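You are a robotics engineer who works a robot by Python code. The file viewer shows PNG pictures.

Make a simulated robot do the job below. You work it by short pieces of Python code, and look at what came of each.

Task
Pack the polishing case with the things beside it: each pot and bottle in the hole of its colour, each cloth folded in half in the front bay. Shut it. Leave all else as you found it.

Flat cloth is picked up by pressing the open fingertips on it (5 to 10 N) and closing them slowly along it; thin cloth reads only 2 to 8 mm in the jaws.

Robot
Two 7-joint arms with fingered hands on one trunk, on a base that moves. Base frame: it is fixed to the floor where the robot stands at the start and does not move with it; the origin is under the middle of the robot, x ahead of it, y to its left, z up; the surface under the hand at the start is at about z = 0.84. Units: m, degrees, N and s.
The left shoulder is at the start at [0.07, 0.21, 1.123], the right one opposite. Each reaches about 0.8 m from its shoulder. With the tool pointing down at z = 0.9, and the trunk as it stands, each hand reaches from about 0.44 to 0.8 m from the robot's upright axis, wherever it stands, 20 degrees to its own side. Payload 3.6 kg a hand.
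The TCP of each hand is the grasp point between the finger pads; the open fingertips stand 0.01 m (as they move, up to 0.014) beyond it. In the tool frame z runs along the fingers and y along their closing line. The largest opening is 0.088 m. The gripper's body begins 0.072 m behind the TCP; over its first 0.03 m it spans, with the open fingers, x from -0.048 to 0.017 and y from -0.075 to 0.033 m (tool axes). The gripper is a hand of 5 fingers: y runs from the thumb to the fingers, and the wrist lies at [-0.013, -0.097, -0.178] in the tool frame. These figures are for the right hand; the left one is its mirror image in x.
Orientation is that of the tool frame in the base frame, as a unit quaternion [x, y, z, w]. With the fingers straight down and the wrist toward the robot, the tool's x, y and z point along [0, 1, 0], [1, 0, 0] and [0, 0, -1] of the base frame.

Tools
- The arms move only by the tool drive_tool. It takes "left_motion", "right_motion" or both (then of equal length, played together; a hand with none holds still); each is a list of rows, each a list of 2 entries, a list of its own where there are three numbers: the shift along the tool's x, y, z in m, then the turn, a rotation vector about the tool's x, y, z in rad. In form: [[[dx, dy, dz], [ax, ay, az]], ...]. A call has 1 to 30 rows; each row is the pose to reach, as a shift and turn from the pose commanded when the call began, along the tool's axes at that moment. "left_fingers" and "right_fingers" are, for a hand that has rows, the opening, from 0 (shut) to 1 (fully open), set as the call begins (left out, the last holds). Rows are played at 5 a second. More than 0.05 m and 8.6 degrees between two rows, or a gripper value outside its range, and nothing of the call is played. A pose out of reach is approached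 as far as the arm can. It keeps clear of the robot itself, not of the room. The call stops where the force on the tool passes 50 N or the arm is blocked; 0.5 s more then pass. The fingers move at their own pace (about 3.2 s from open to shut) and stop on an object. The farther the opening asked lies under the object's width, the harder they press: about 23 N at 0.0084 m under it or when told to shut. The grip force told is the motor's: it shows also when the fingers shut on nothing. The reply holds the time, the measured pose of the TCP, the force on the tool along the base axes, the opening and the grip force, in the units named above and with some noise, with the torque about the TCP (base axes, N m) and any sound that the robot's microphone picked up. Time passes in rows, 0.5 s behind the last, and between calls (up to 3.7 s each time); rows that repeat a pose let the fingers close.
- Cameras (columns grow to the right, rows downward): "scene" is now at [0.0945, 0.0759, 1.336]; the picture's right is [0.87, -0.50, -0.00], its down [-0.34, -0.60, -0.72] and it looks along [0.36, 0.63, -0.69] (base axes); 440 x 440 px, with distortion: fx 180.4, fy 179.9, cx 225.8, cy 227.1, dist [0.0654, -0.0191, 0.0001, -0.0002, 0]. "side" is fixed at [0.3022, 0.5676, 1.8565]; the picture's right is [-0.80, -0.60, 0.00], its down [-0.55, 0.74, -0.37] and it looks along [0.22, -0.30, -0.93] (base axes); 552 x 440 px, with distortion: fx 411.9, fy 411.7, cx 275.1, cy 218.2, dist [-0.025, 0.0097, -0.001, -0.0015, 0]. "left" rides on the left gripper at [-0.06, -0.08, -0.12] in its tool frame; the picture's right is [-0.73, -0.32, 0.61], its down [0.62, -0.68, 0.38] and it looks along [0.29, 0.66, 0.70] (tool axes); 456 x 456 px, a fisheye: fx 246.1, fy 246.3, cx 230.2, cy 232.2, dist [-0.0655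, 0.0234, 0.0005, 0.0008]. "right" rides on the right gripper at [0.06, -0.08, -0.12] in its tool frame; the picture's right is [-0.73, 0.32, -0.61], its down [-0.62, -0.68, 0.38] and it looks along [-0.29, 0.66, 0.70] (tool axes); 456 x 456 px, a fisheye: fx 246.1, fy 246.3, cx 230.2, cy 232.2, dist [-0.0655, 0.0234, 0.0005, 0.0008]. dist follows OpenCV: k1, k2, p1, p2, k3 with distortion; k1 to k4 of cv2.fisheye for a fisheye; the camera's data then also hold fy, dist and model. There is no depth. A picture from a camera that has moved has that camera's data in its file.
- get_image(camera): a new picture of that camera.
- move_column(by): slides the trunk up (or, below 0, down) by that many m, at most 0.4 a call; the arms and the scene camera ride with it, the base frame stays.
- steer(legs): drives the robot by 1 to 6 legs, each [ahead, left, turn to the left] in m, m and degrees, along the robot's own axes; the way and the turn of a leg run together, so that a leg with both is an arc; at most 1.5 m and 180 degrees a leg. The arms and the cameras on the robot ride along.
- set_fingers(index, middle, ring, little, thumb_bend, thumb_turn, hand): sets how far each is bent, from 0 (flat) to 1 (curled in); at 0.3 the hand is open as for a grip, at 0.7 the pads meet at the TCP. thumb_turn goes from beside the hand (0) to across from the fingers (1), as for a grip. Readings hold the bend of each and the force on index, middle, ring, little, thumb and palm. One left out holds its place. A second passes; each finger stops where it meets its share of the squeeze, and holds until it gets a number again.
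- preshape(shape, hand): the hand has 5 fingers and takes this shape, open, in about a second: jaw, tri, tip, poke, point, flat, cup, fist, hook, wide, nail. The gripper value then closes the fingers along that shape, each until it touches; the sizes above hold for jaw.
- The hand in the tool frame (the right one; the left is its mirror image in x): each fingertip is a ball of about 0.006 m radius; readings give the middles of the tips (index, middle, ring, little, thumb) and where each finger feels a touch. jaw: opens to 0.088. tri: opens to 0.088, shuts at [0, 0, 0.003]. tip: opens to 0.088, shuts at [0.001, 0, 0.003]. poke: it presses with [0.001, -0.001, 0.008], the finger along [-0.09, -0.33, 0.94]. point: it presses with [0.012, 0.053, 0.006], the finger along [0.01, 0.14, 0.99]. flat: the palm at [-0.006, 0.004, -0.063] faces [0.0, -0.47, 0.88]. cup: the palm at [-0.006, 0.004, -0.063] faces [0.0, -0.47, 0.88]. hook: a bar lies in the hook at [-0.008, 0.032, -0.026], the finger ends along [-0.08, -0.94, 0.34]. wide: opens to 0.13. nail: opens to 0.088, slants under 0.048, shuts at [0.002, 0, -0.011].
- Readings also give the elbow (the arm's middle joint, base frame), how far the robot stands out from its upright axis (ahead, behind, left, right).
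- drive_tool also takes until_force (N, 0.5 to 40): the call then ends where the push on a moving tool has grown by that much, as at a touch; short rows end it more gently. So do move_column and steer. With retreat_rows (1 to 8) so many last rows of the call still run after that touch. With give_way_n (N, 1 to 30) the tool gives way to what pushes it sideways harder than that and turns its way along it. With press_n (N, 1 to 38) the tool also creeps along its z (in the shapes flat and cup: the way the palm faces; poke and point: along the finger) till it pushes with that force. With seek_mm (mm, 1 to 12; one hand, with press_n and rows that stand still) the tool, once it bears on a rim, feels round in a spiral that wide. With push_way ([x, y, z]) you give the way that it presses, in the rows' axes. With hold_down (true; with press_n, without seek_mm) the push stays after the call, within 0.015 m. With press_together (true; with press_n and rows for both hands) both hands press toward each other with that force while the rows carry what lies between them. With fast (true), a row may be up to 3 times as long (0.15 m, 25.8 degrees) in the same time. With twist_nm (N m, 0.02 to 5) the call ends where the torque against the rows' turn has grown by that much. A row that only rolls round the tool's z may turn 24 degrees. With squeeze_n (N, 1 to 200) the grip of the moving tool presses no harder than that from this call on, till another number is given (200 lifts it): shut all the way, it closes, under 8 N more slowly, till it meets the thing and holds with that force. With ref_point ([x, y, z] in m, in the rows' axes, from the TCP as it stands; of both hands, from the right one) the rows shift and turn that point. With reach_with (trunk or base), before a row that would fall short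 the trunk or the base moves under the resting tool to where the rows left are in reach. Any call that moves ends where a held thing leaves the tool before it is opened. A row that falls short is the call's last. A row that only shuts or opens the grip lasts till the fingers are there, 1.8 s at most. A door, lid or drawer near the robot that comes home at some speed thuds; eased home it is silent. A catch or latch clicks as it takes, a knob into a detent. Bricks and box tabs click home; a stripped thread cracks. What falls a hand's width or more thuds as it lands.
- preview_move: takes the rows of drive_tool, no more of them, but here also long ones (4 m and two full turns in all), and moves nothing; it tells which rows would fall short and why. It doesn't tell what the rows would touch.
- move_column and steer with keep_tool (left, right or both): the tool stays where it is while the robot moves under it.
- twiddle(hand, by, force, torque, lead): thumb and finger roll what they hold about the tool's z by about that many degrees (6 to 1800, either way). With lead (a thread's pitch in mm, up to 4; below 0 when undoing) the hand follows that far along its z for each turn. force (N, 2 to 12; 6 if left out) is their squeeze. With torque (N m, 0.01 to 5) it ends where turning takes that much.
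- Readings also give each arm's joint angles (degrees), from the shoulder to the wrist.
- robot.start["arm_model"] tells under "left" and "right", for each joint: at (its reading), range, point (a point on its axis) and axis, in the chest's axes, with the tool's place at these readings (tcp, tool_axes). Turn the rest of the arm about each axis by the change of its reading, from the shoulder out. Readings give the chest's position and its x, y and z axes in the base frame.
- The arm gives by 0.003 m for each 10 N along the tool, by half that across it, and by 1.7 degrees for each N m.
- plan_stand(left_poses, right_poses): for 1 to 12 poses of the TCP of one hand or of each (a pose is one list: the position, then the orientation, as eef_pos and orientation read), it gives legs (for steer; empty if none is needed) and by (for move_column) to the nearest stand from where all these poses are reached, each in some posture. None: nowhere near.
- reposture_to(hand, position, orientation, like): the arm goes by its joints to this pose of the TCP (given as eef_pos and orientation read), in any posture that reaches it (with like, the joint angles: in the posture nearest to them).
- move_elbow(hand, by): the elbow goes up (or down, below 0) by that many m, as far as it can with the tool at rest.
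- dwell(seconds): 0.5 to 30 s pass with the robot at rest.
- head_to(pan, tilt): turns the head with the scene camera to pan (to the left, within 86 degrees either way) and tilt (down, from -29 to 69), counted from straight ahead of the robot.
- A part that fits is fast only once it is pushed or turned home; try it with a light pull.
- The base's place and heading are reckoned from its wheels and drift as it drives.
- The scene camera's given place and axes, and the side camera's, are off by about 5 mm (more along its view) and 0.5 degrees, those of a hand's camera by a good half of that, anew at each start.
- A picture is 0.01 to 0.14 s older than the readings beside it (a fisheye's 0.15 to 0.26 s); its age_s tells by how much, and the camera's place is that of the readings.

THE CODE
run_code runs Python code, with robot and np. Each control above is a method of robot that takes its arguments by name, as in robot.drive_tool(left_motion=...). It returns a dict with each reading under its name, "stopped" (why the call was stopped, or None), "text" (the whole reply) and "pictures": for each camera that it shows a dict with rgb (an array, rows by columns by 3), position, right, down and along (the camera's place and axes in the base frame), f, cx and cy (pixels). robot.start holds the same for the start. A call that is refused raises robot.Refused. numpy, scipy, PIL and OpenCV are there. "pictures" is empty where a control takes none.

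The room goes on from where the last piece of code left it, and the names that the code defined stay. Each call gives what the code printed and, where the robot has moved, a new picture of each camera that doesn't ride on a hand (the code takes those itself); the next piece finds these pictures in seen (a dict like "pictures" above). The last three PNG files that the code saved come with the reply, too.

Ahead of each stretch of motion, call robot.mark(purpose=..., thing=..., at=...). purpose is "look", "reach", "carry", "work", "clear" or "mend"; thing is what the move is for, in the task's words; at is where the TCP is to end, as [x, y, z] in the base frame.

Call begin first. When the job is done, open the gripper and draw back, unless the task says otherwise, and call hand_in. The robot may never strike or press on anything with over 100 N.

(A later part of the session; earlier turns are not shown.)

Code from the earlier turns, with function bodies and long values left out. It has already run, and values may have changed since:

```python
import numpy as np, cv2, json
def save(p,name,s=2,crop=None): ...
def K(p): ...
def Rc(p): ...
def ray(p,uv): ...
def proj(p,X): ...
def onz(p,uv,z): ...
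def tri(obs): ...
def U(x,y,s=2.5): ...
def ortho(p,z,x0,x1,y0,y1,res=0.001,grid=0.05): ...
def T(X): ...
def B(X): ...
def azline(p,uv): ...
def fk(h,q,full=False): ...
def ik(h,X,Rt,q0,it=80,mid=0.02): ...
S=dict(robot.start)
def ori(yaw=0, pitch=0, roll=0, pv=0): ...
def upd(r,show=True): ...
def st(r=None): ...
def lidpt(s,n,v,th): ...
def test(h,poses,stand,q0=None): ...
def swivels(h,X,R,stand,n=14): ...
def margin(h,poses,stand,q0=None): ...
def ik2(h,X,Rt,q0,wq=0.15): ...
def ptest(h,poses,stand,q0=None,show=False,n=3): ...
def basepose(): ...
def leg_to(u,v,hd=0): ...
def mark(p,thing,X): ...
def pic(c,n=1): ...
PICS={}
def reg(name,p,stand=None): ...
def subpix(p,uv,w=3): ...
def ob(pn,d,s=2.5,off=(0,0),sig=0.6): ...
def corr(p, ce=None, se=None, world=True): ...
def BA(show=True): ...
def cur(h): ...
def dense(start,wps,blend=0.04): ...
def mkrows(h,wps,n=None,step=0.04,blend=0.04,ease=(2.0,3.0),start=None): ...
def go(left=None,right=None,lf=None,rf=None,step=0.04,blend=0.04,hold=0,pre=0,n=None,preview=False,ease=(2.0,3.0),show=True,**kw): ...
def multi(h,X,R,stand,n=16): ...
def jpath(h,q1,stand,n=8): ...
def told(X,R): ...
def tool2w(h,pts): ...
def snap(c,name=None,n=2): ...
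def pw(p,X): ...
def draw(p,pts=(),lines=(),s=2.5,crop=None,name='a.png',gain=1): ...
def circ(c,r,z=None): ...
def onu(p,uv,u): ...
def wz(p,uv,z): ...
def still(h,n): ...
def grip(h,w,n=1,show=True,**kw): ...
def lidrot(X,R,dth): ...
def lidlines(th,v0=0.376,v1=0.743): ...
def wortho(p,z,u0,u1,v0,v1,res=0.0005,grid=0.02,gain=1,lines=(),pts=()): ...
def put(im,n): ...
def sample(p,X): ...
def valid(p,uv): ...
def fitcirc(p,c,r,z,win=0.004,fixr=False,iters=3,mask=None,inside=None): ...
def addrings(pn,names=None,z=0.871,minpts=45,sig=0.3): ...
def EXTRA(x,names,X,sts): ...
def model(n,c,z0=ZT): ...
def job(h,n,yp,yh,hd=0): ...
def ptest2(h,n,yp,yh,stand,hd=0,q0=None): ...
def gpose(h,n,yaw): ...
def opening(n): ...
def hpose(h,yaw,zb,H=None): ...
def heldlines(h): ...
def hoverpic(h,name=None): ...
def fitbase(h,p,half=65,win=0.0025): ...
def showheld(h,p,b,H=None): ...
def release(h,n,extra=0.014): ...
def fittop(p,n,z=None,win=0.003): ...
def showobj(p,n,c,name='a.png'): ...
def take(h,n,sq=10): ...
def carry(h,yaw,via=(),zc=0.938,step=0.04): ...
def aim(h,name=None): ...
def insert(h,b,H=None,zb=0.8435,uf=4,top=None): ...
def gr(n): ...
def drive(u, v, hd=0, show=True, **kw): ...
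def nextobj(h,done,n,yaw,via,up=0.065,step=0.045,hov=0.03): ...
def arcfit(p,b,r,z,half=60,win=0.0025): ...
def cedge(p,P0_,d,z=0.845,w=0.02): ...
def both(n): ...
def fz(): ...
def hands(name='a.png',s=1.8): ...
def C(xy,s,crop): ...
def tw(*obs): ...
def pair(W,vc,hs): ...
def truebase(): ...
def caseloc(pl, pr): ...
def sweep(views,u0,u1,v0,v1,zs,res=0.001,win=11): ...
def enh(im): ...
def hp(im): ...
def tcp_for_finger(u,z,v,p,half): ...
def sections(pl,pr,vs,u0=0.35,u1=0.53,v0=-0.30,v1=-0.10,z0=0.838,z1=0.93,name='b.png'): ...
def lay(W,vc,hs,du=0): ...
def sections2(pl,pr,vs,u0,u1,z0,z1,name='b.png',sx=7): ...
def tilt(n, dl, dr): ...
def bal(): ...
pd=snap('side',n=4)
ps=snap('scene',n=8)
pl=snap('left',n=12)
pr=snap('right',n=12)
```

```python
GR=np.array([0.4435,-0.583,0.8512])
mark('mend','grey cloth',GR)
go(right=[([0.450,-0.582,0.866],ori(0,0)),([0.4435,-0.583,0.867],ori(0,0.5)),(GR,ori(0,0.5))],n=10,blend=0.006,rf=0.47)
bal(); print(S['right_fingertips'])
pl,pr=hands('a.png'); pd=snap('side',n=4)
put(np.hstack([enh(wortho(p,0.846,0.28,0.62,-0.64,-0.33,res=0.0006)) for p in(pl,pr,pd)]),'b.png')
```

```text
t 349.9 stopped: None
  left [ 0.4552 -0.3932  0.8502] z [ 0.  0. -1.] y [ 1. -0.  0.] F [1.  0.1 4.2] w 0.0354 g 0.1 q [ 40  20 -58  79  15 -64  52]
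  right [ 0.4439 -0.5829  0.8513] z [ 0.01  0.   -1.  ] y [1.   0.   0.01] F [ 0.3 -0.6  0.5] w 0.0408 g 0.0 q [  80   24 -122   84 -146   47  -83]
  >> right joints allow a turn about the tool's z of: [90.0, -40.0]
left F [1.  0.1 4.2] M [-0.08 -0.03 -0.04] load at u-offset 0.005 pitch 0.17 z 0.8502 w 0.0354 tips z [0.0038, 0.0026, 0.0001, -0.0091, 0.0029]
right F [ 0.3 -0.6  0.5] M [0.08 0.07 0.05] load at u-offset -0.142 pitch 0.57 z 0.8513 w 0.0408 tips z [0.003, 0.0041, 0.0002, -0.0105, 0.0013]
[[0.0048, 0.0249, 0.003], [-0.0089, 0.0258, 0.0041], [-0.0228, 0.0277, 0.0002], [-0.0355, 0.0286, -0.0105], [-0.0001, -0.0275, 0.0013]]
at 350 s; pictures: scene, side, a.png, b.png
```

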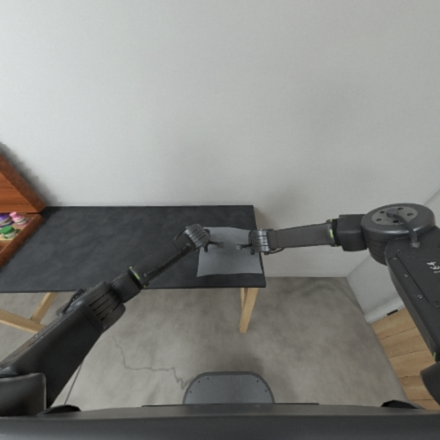

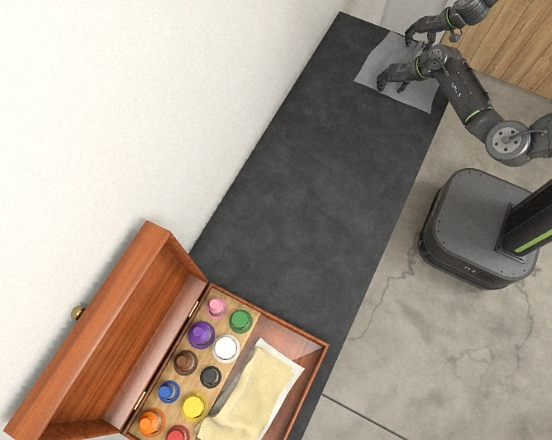

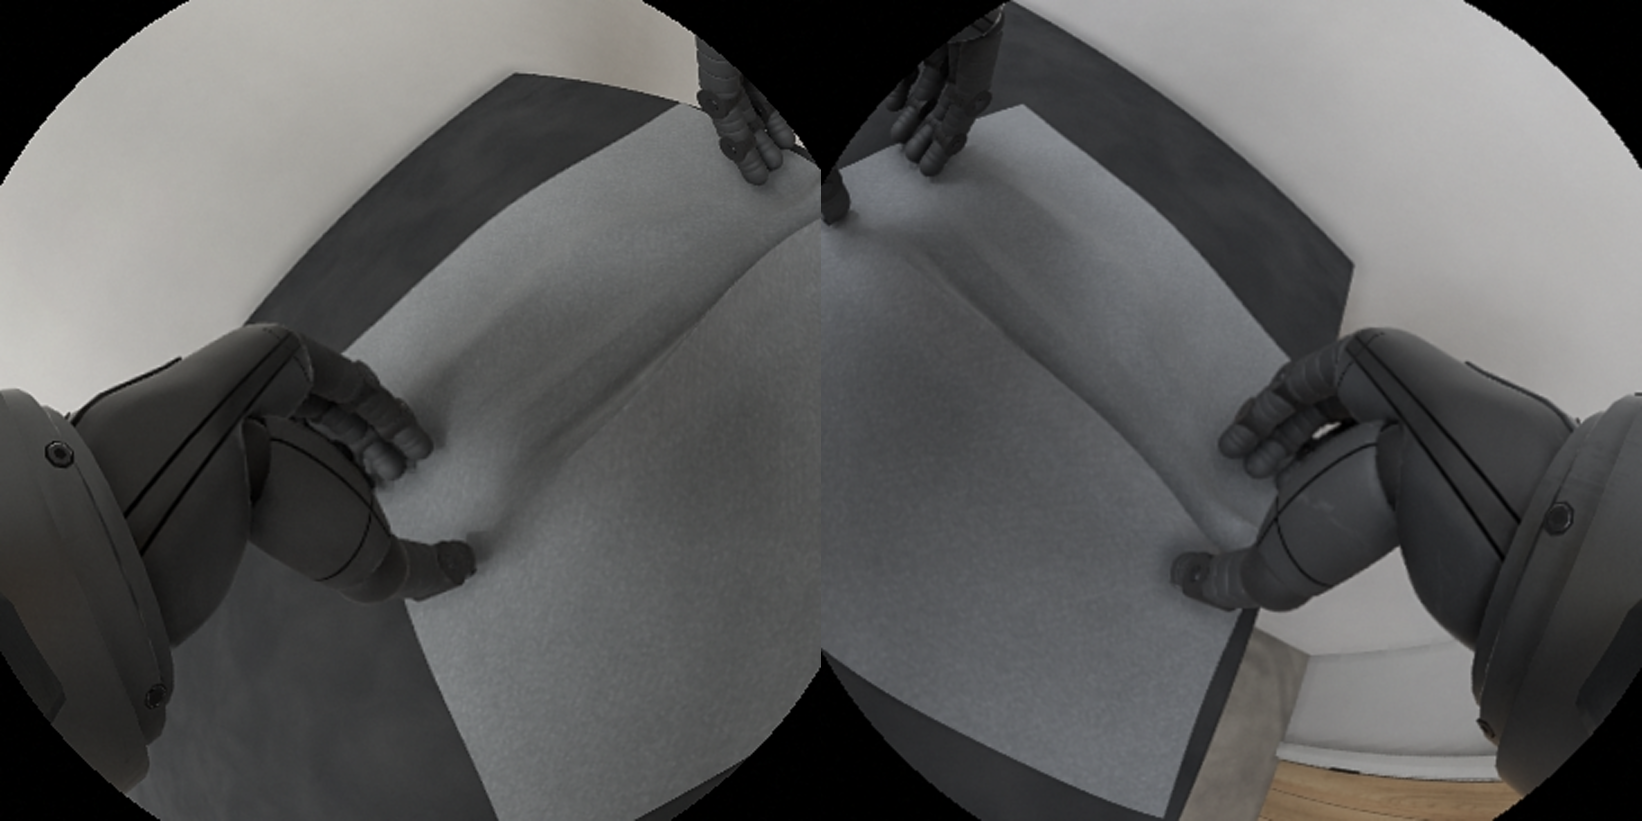

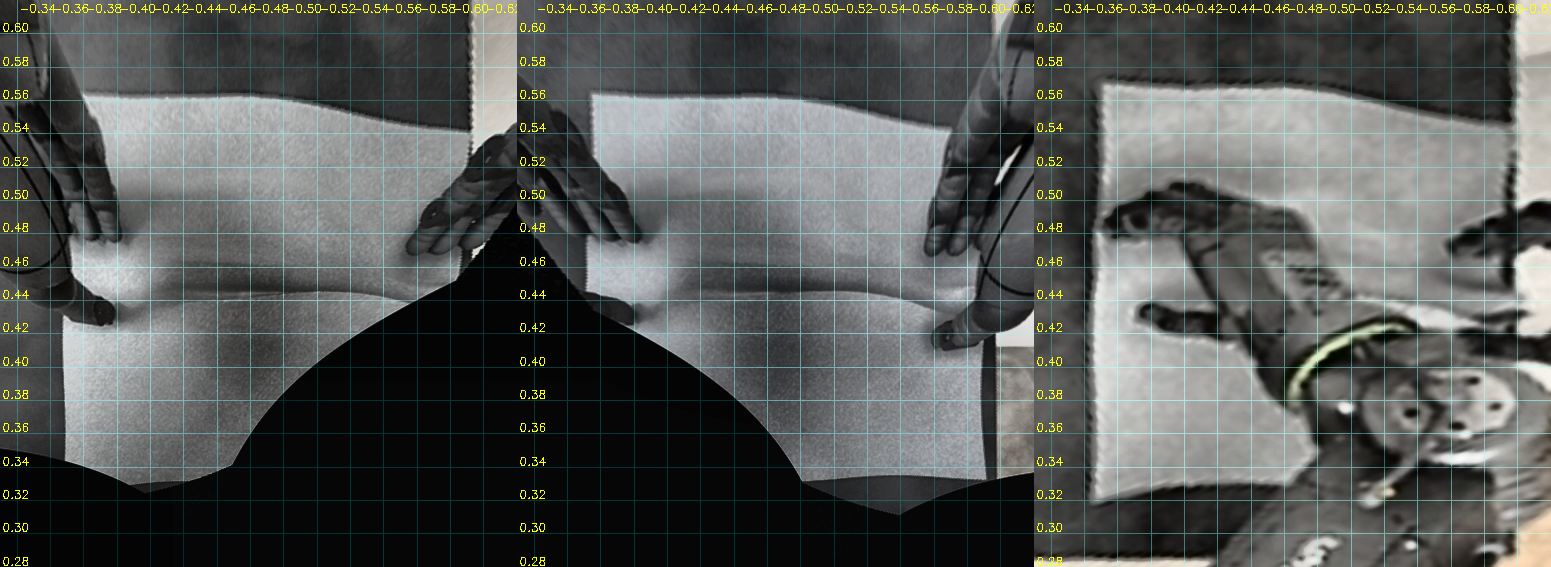

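```python
XL=cur('left')[0]; XR=cur('right')[0]
mark('work','grey cloth',[0.440,-0.393,0.85])
go(left=[([0.440,XL[1],0.8492],ori(0,0.9))],right=[([0.435,XR[1],0.8502],ori(0,0.6))],n=7,ease=(0,0),hold=4,lf=0,rf=0,squeeze_n=25)
bal(); print(S['left_fingertips'],S['right_fingertips'])
pl,pr=hands('a.png'); pd=snap('side',n=4); ps=snap('scene',n=6)
put(np.hstack([enh(wortho(p,0.843,0.28,0.62,-0.64,-0.33,res=0.0006)) for p in(pr,ps,pd)]),'b.png')
```

```text
t 352.5 stopped: None
  left [ 0.4394 -0.3936  0.8501] z [ 0.02 -0.   -1.  ] y [ 1.   -0.    0.02] F [ 0.8 -0.   6.6] w 0.0072 g 22.8 q [ 38  21 -58  83  13 -65  54]
  right [ 0.4345 -0.5826  0.8513] z [ 0.01  0.   -1.  ] y [ 1.   -0.01  0.01] F [-0.4  1.2  2.6] w 0.0 g 23.2 q [  80   25 -122   86 -147   49  -81]
  >> left joints allow a turn about the tool's z of: [110.0, -20.0] | right joints allow a turn about the tool's z of: [90.0, -60.0]
left F [ 0.8 -0.   6.6] M [-0.14 -0.07 -0.05] load at u-offset 0.009 pitch 1.06 z 0.8501 w 0.0072 tips z [0.0036, 0.003, 0.0006, -0.0107, -0.0015]
right F [-0.4  1.2  2.6] M [ 0.03  0.07 -0.01] load at u-offset -0.024 pitch 0.57 z 0.8513 w 0.0 tips z [0.0037, 0.004, 0.0006, -0.0102, 0.0032]
[[-0.0045, 0.0208, 0.0036], [0.0106, 0.0126, 0.003], [0.023, 0.0113, 0.0006], [0.0355, 0.0145, -0.0107], [-0.0025, 0.0108, -0.0015]] [[0.0059, 0.0016, 0.0037], [-0.0072, 0.0021, 0.004], [-0.0227, -0.0002, 0.0006], [-0.0349, 0.0002, -0.0102], [0.0005, -0.0084, 0.0032]]
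at 352 s; pictures: scene, side, a.png, b.png
```

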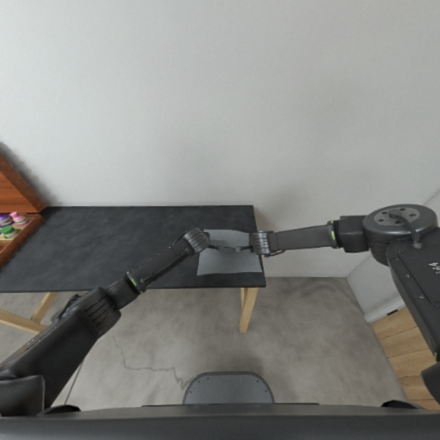

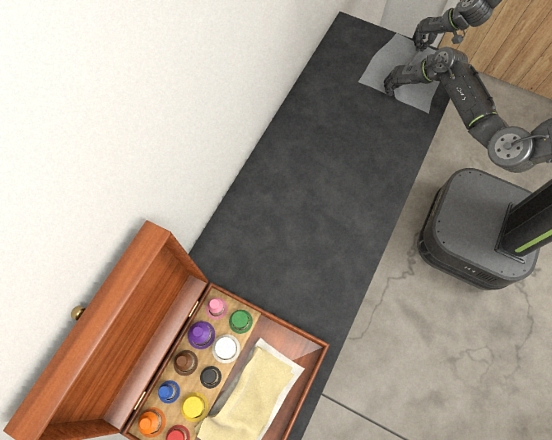

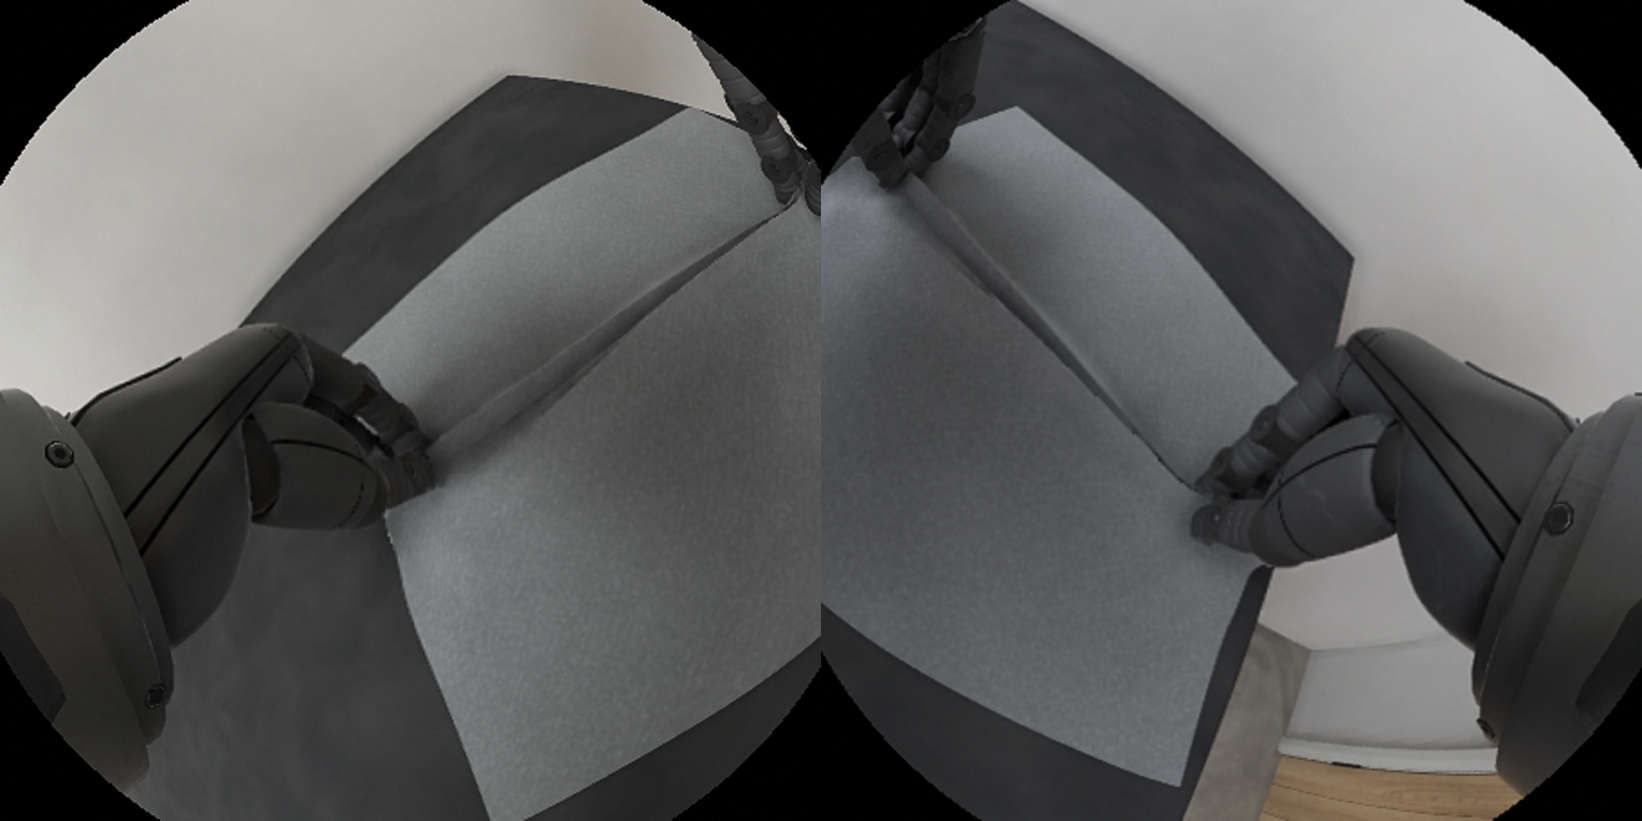

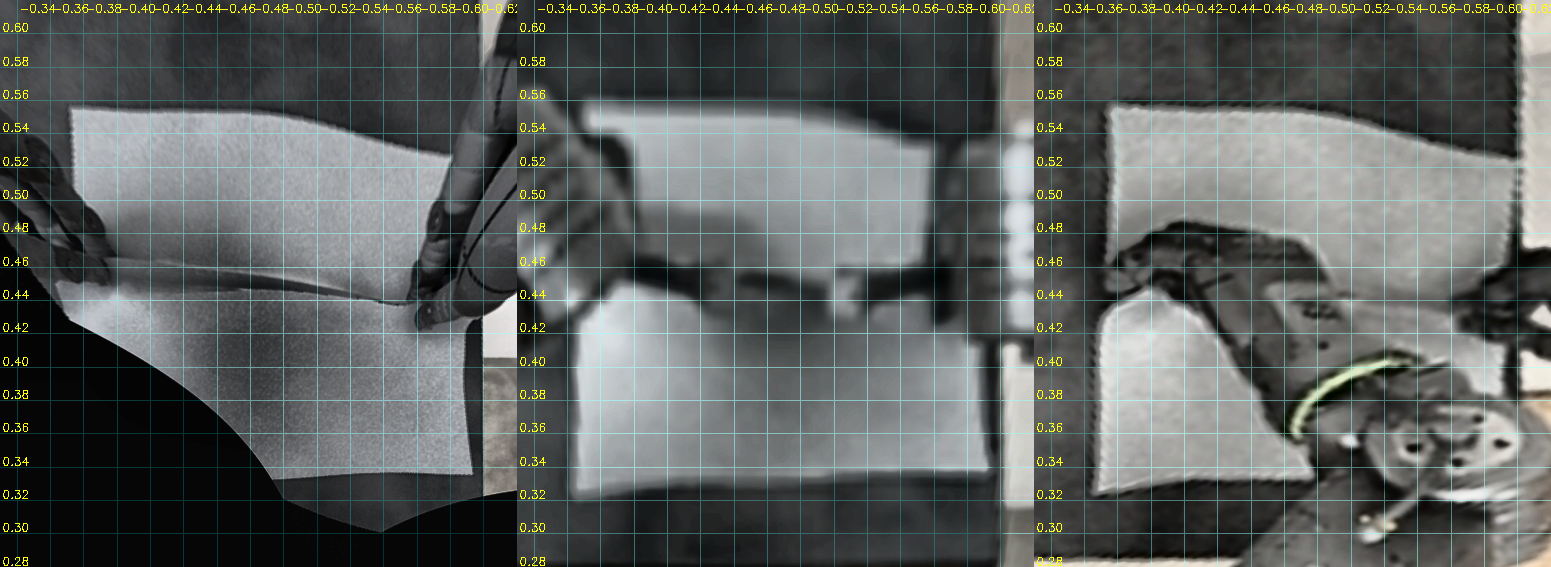

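```python
mark('carry','grey cloth',[0.441,-0.394,0.88])
go(left=[([0.443,-0.394,0.880],ori(0,0))],right=[([0.433,-0.582,0.880],ori(0,0))],step=0.008)
print(S['left_fingertips'],S['right_fingertips'])
pl,pr=hands('a.png'); pd=snap('side',n=4); ps=snap('scene',n=6)
put(np.hstack([enh(wortho(p,0.843,0.28,0.62,-0.64,-0.33,res=0.0006)) for p in(pr,ps,pd)]),'b.png')
```

```text
t 354.1 stopped: None
  left [ 0.4424 -0.3931  0.8769] z [-0.01 -0.   -1.  ] y [ 1.    0.   -0.01] F [ 0.4 -1.4  0. ] w 0.0063 g 22.6 q [ 40  22 -56  86  16 -70  52]
  right [ 0.4336 -0.5821  0.8782] z [ 0.  0. -1.] y [1. 0. 0.] F [ 0.8  1.3 -0.1] w 0.0 g 23.3 q [  83   27 -121   90 -144   51  -84]
  >> left joints allow a turn about the tool's z of: [110.0, -20.0] | right joints allow a turn about the tool's z of: [90.0, -40.0]
[[-0.0049, 0.0204, 0.0033], [0.01, 0.0112, 0.002], [0.023, 0.0113, 0.0006], [0.0355, 0.0145, -0.0107], [-0.0023, 0.0113, -0.0024]] [[0.0058, 0.0029, 0.0037], [-0.0072, 0.0021, 0.004], [-0.0227, -0.0002, 0.0006], [-0.0349, 0.0002, -0.0102], [0.0005, -0.0084, 0.0032]]
at 354 s; pictures: scene, side, a.png, b.png
```

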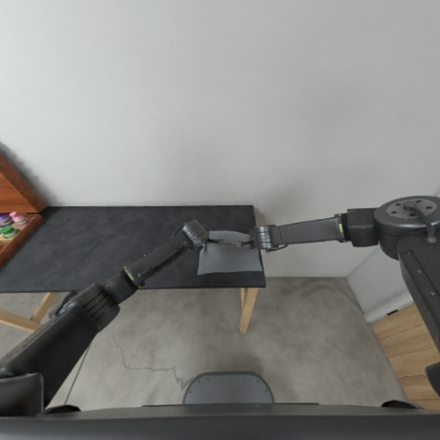

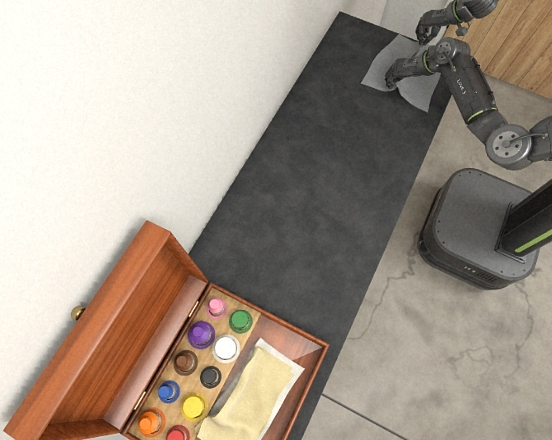

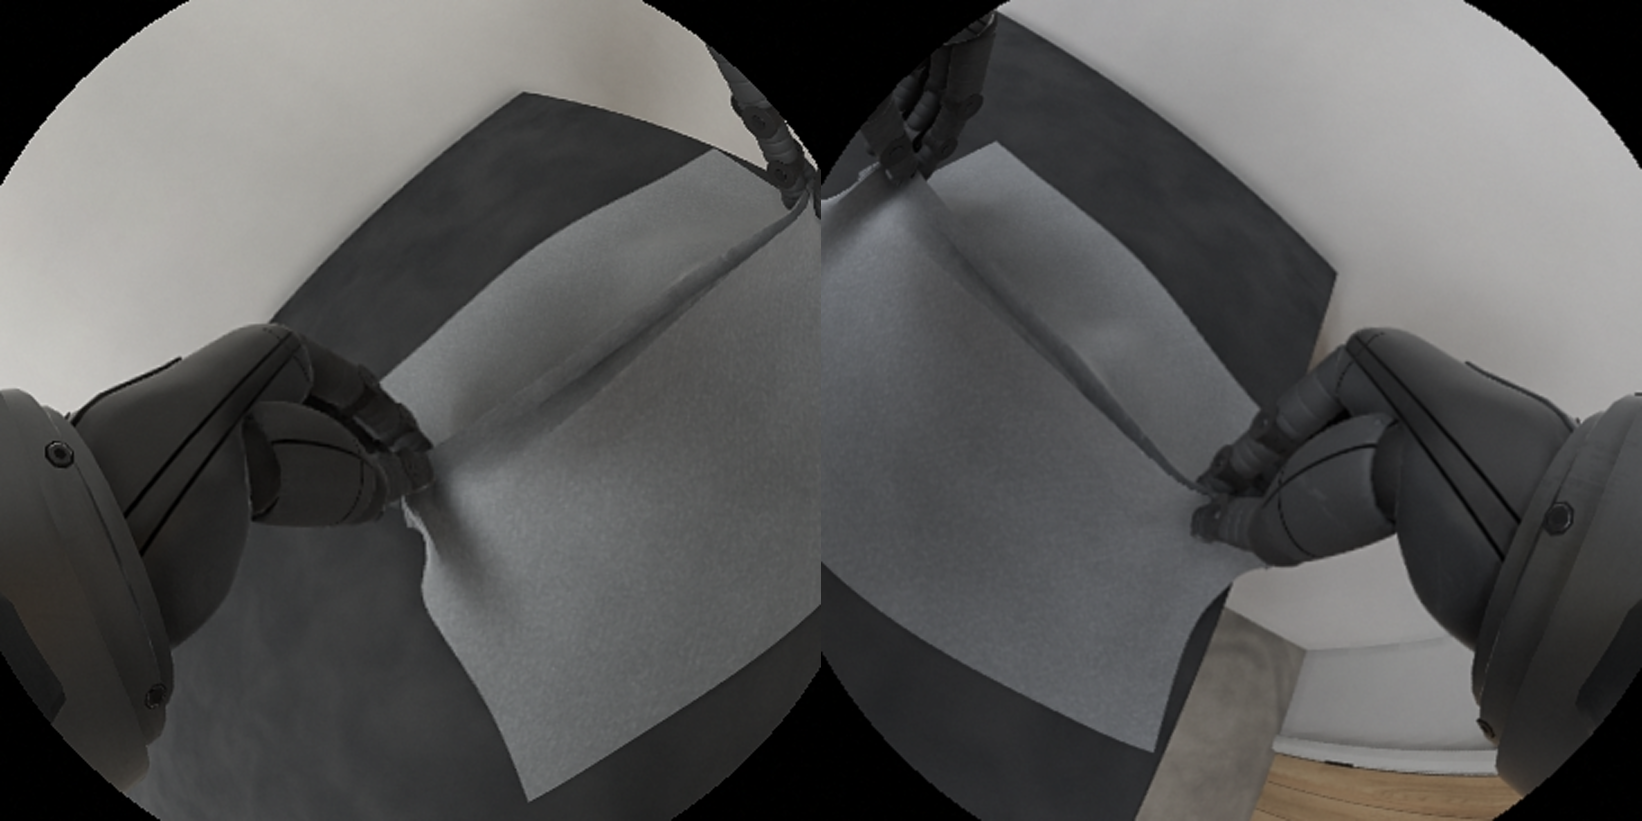

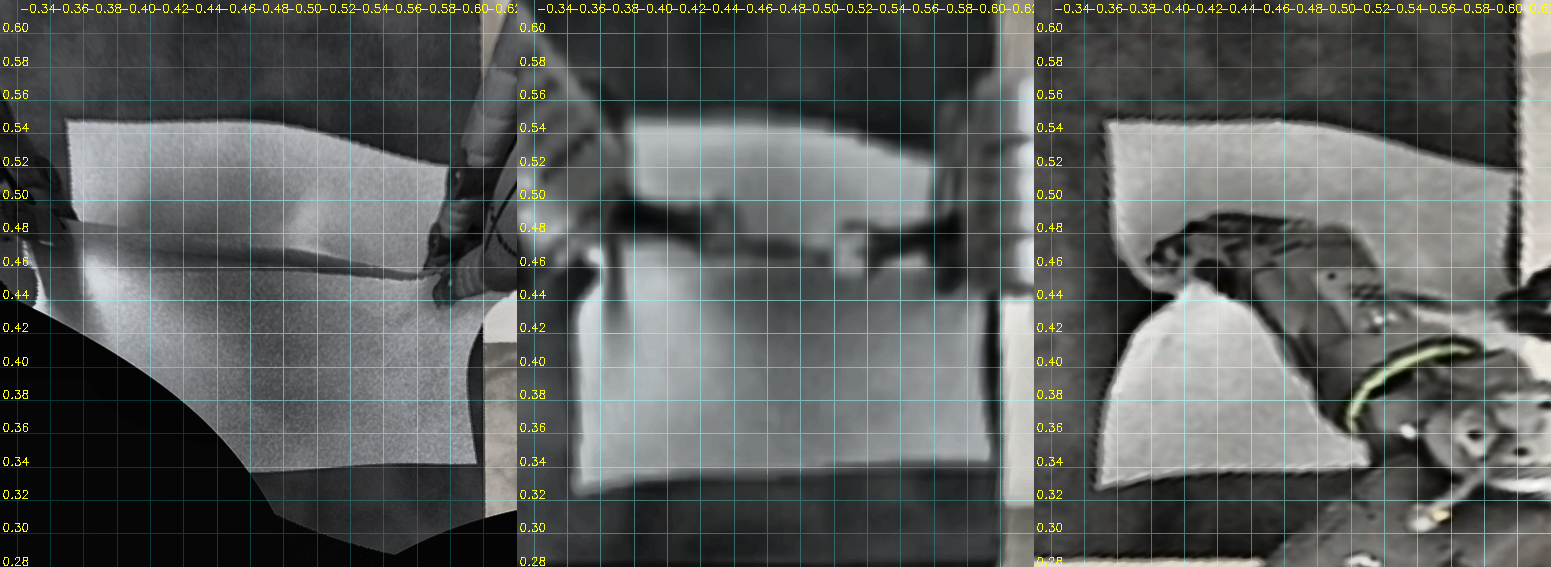

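```python
pa=PICS['leftlook']; pb=PICS['leftfront']; pd=snap('side',n=12)
ca=(385,75,456,135); cb=(380,95,456,160); cd=(235,330,315,400)
A=enh(draw(pa,s=9,crop=ca,name=None)); Bm=enh(draw(pb,s=9,crop=cb,name=None)); D=enh(draw(pd,s=9,crop=cd,name=None))
H=max(x.shape[0] for x in(A,Bm,D)); pad=lambda x:np.vstack([x,np.zeros((H-x.shape[0],x.shape[1],3),np.uint8)])
put(np.hstack([pad(A),pad(Bm),pad(D)]),'a.png'); print(A.shape,Bm.shape)
put(enh(wortho(pd,0.86,0.31,0.53,0.40,0.72,res=0.0003)),'b.png')
```

```text
(540, 639, 3) (585, 684, 3)
at 354 s; pictures: b.png
```

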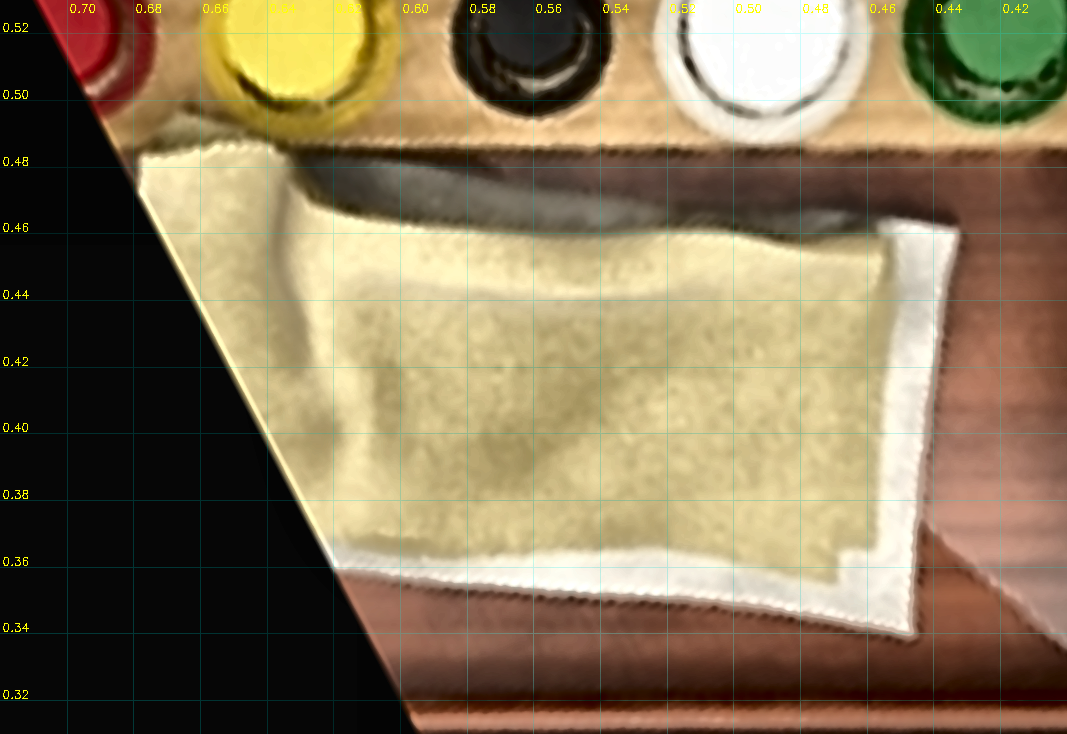

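```python
put(np.hstack([pad(A),pad(Bm)]),'a.png'); put(D,'b.png')
```

```text
at 354 s; pictures: a.png, b.png
```

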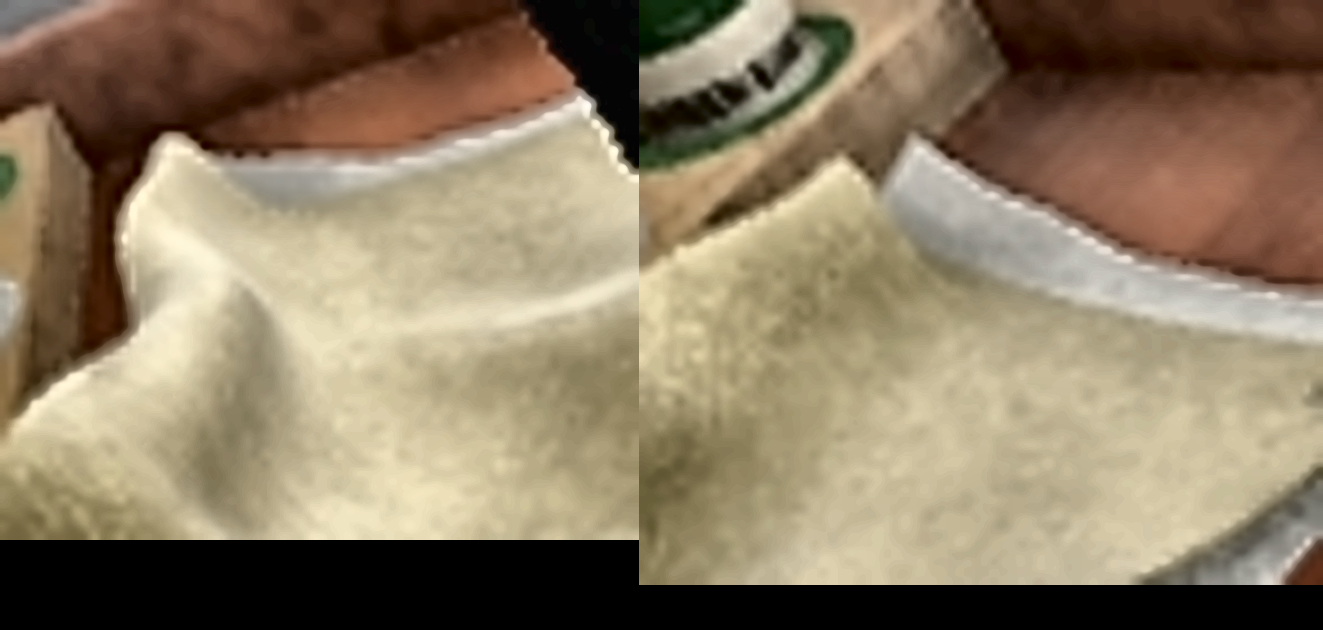

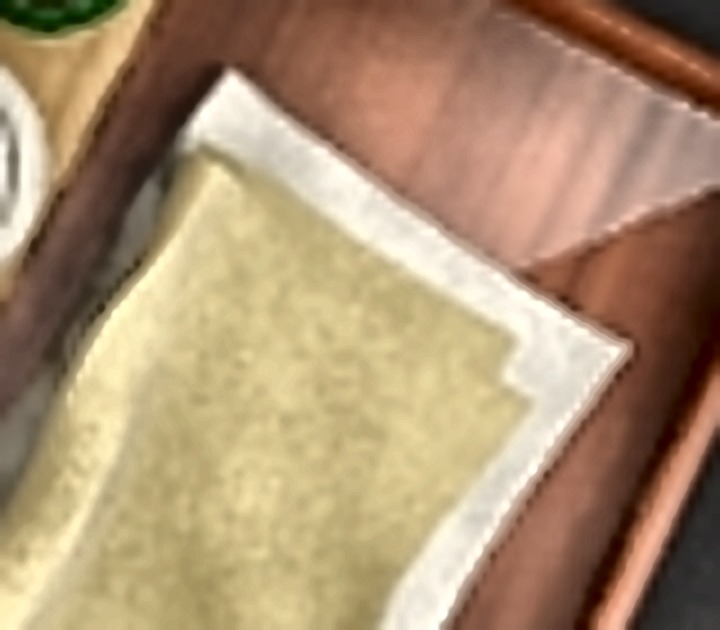

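```python
print('tip',tw((pa,C((170,133),9,ca)),(pb,C((840-639,155),9,cb)),(pd,C((215,160),9,cd))))
print('white tip',tw((pb,C((915-639,135),9,cb)),(pd,C((228,68),9,cd))))
```

```text
tip (array([0.452 , 0.455 , 0.8748]), [0.0003, 0.0005, 0.0007])
white tip (array([0.4607, 0.4327, 0.8654]), [0.0007, 0.0007])
at 354 s; pictures: none, as the robot has not moved
```

```python
mark('mend','grey cloth',[0.466,-0.393,0.85])
go(left=[([0.441,-0.394,0.8503],ori(0,0))],right=[([0.433,-0.582,0.8500],ori(0,0))],step=0.009,show=False); bal()
def slide(h,du,nmove,n,dz=0):
    R=cur(h)[1]
    return [[[float(a) for a in R.T@np.array([du*min(1,(i+1)/nmove),0,dz*min(1,(i+1)/2)])],[0,0,0]] for i in range(n)]
upd(robot.drive_tool(left_motion=slide('left',0.028,9,15),right_motion=slide('right',0.042,14,15),left_fingers=0.55,right_fingers=0.92)); bal()
pl,pr=hands('a.png'); pd=snap('side',n=4); ps=snap('scene',n=6)
put(np.hstack([enh(wortho(p,0.843,0.28,0.62,-0.64,-0.33,res=0.0006)) for p in(pr,ps,pd)]),'b.png')
```

```text
left F [0.2 0.4 0. ] M [-0.06  0.04  0.  ] load at u-offset -0.084 pitch 0.0 z 0.8504 w 0.0027 tips z [0.0024, 0.0024, 0.0016, -0.0104, -0.0038]
right F [ 1.8 -0.6  2.2] M [0.05 0.12 0.05] load at u-offset -0.064 pitch 0.0 z 0.8515 w 0.0 tips z [0.0037, 0.004, 0.0006, -0.0102, 0.0032]
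t 359.0 stopped: None
  left [ 0.4689 -0.394   0.8506] z [ 0.  0. -1.] y [1. 0. 0.] F [0.2 0.6 0. ] w 0.0477 g 0.0 q [ 42  18 -56  75  15 -63  50]
  right [ 0.4751 -0.5826  0.8518] z [-0.  0. -1.] y [ 1.  0. -0.] F [ 0.5 -0.4  0.2] w 0.0792 g 0.1 q [  80   21 -121   75 -139   43  -90]
  >> left joints allow a turn about the tool's z of: [90.0, -30.0] | right joints allow a turn about the tool's z of: [80.0, -30.0]
left F [0.2 0.6 0. ] M [-0.09  0.02 -0.02] load at u-offset -0.051 pitch 0.0 z 0.8506 w 0.0477 tips z [0.003, 0.0027, 0.0006, -0.0103, 0.0021]
right F [ 0.5 -0.4  0.2] M [0.03 0.07 0.04] load at u-offset -0.142 pitch -0.16 z 0.8518 w 0.0792 tips z [0.0037, 0.0026, 0.0, -0.0139, 0.0021]
at 359 s; pictures: scene, side, a.png, b.png
```

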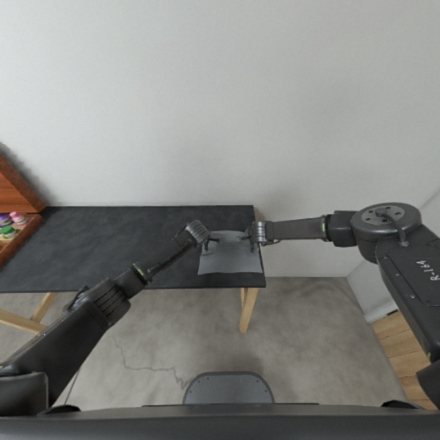

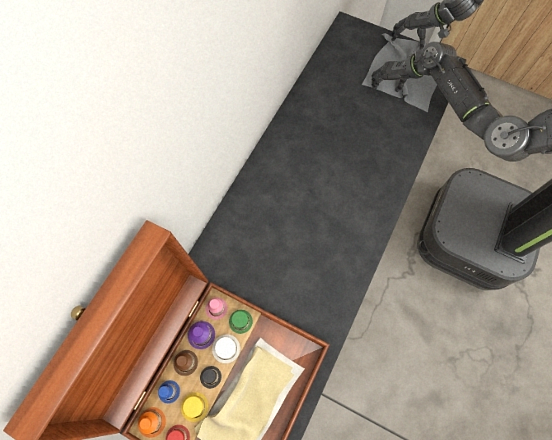

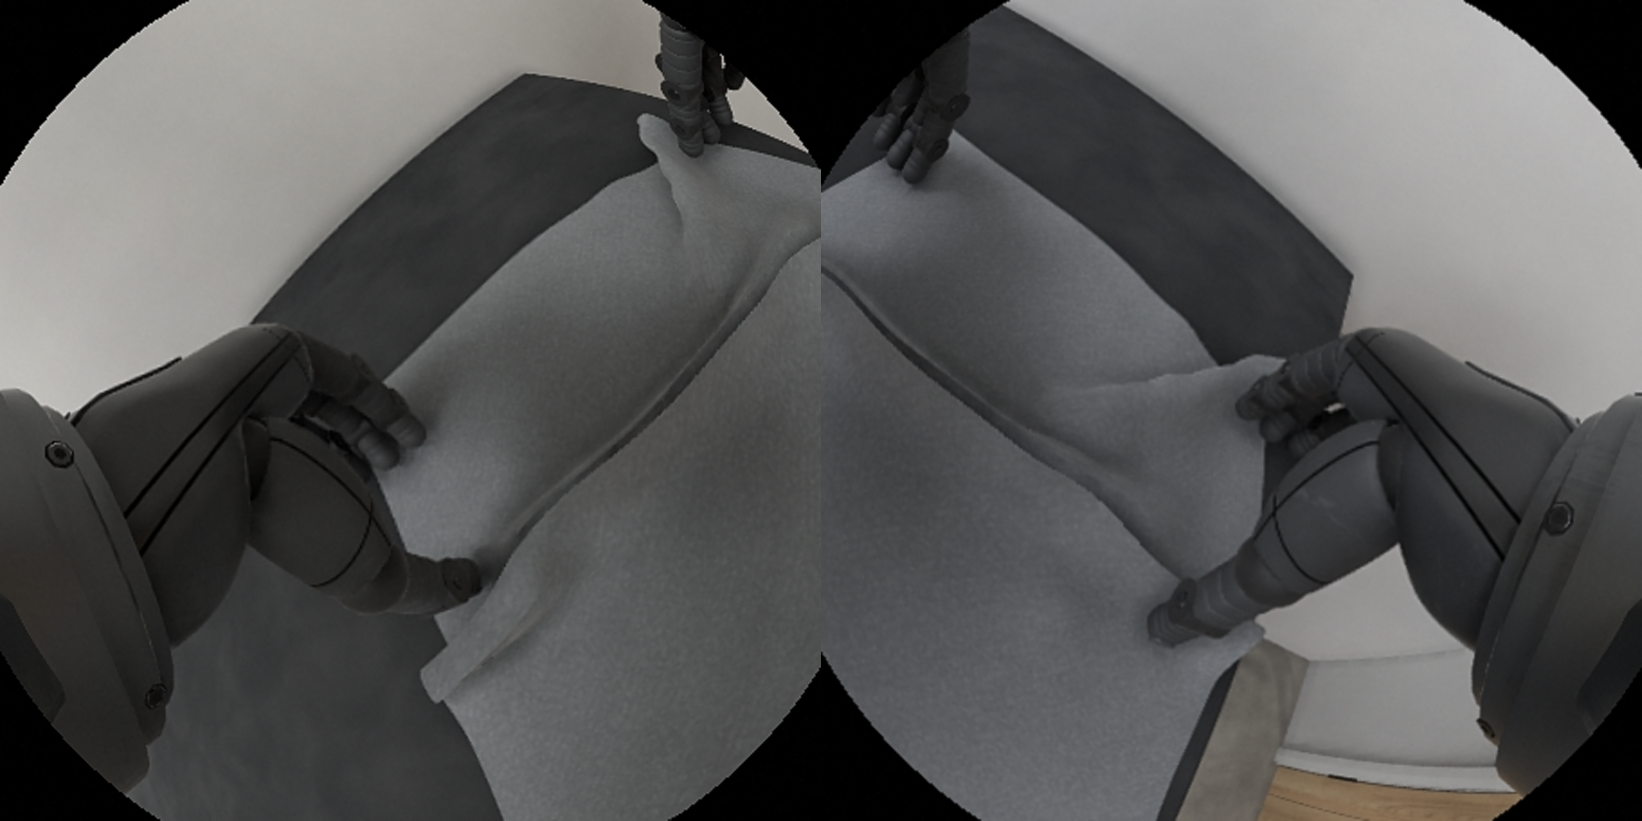

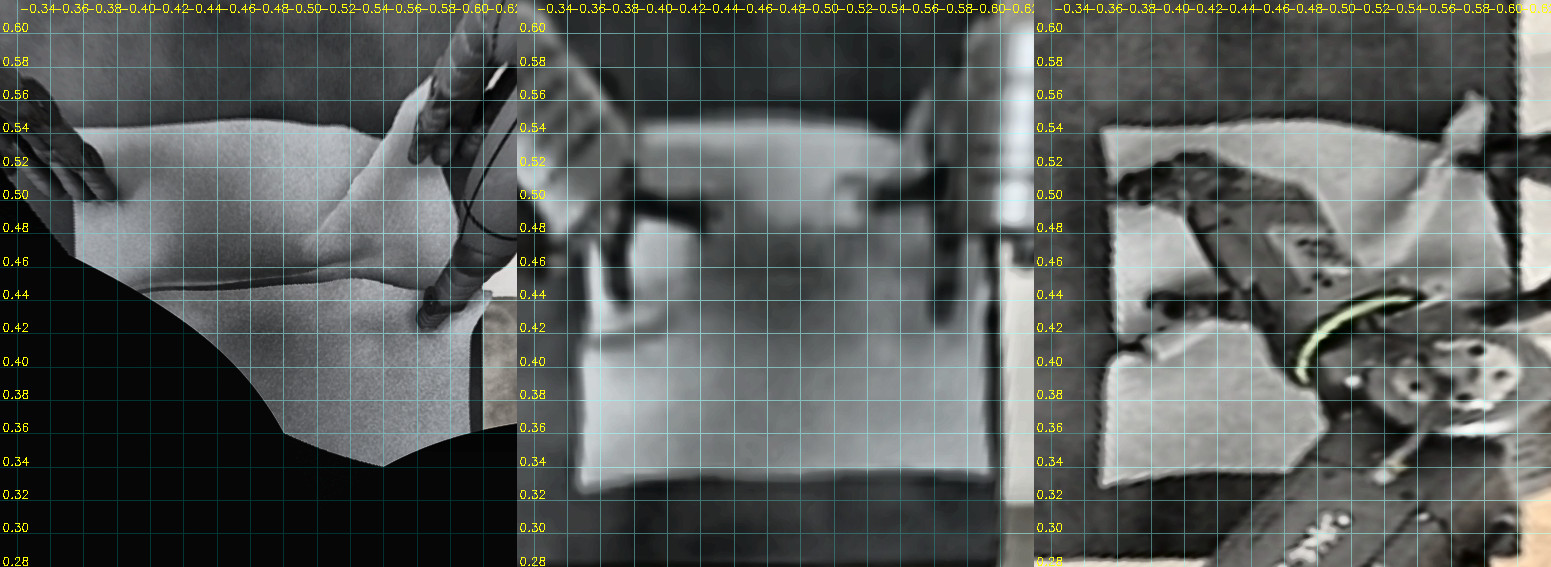

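```python
pl=snap('left',n=12); pr=snap('right',n=12); pd=snap('side',n=12)
sections(pl,pr,(-0.42,-0.44,-0.47,-0.50,-0.53,-0.55),u0=0.38,u1=0.56,v0=-0.58,v1=-0.39,z0=0.83,z1=0.885)
put(np.hstack([enh(draw(pl,s=2.8,crop=(180,50,456,456),name=None)),enh(draw(pr,s=2.8,crop=(0,50,276,456),name=None))]),'a.png')
put(enh(draw(pd,s=12,crop=(355,20,450,120),name=None)),'c.png')
```

```text
at 359 s; pictures: b.png, a.png, c.png
```

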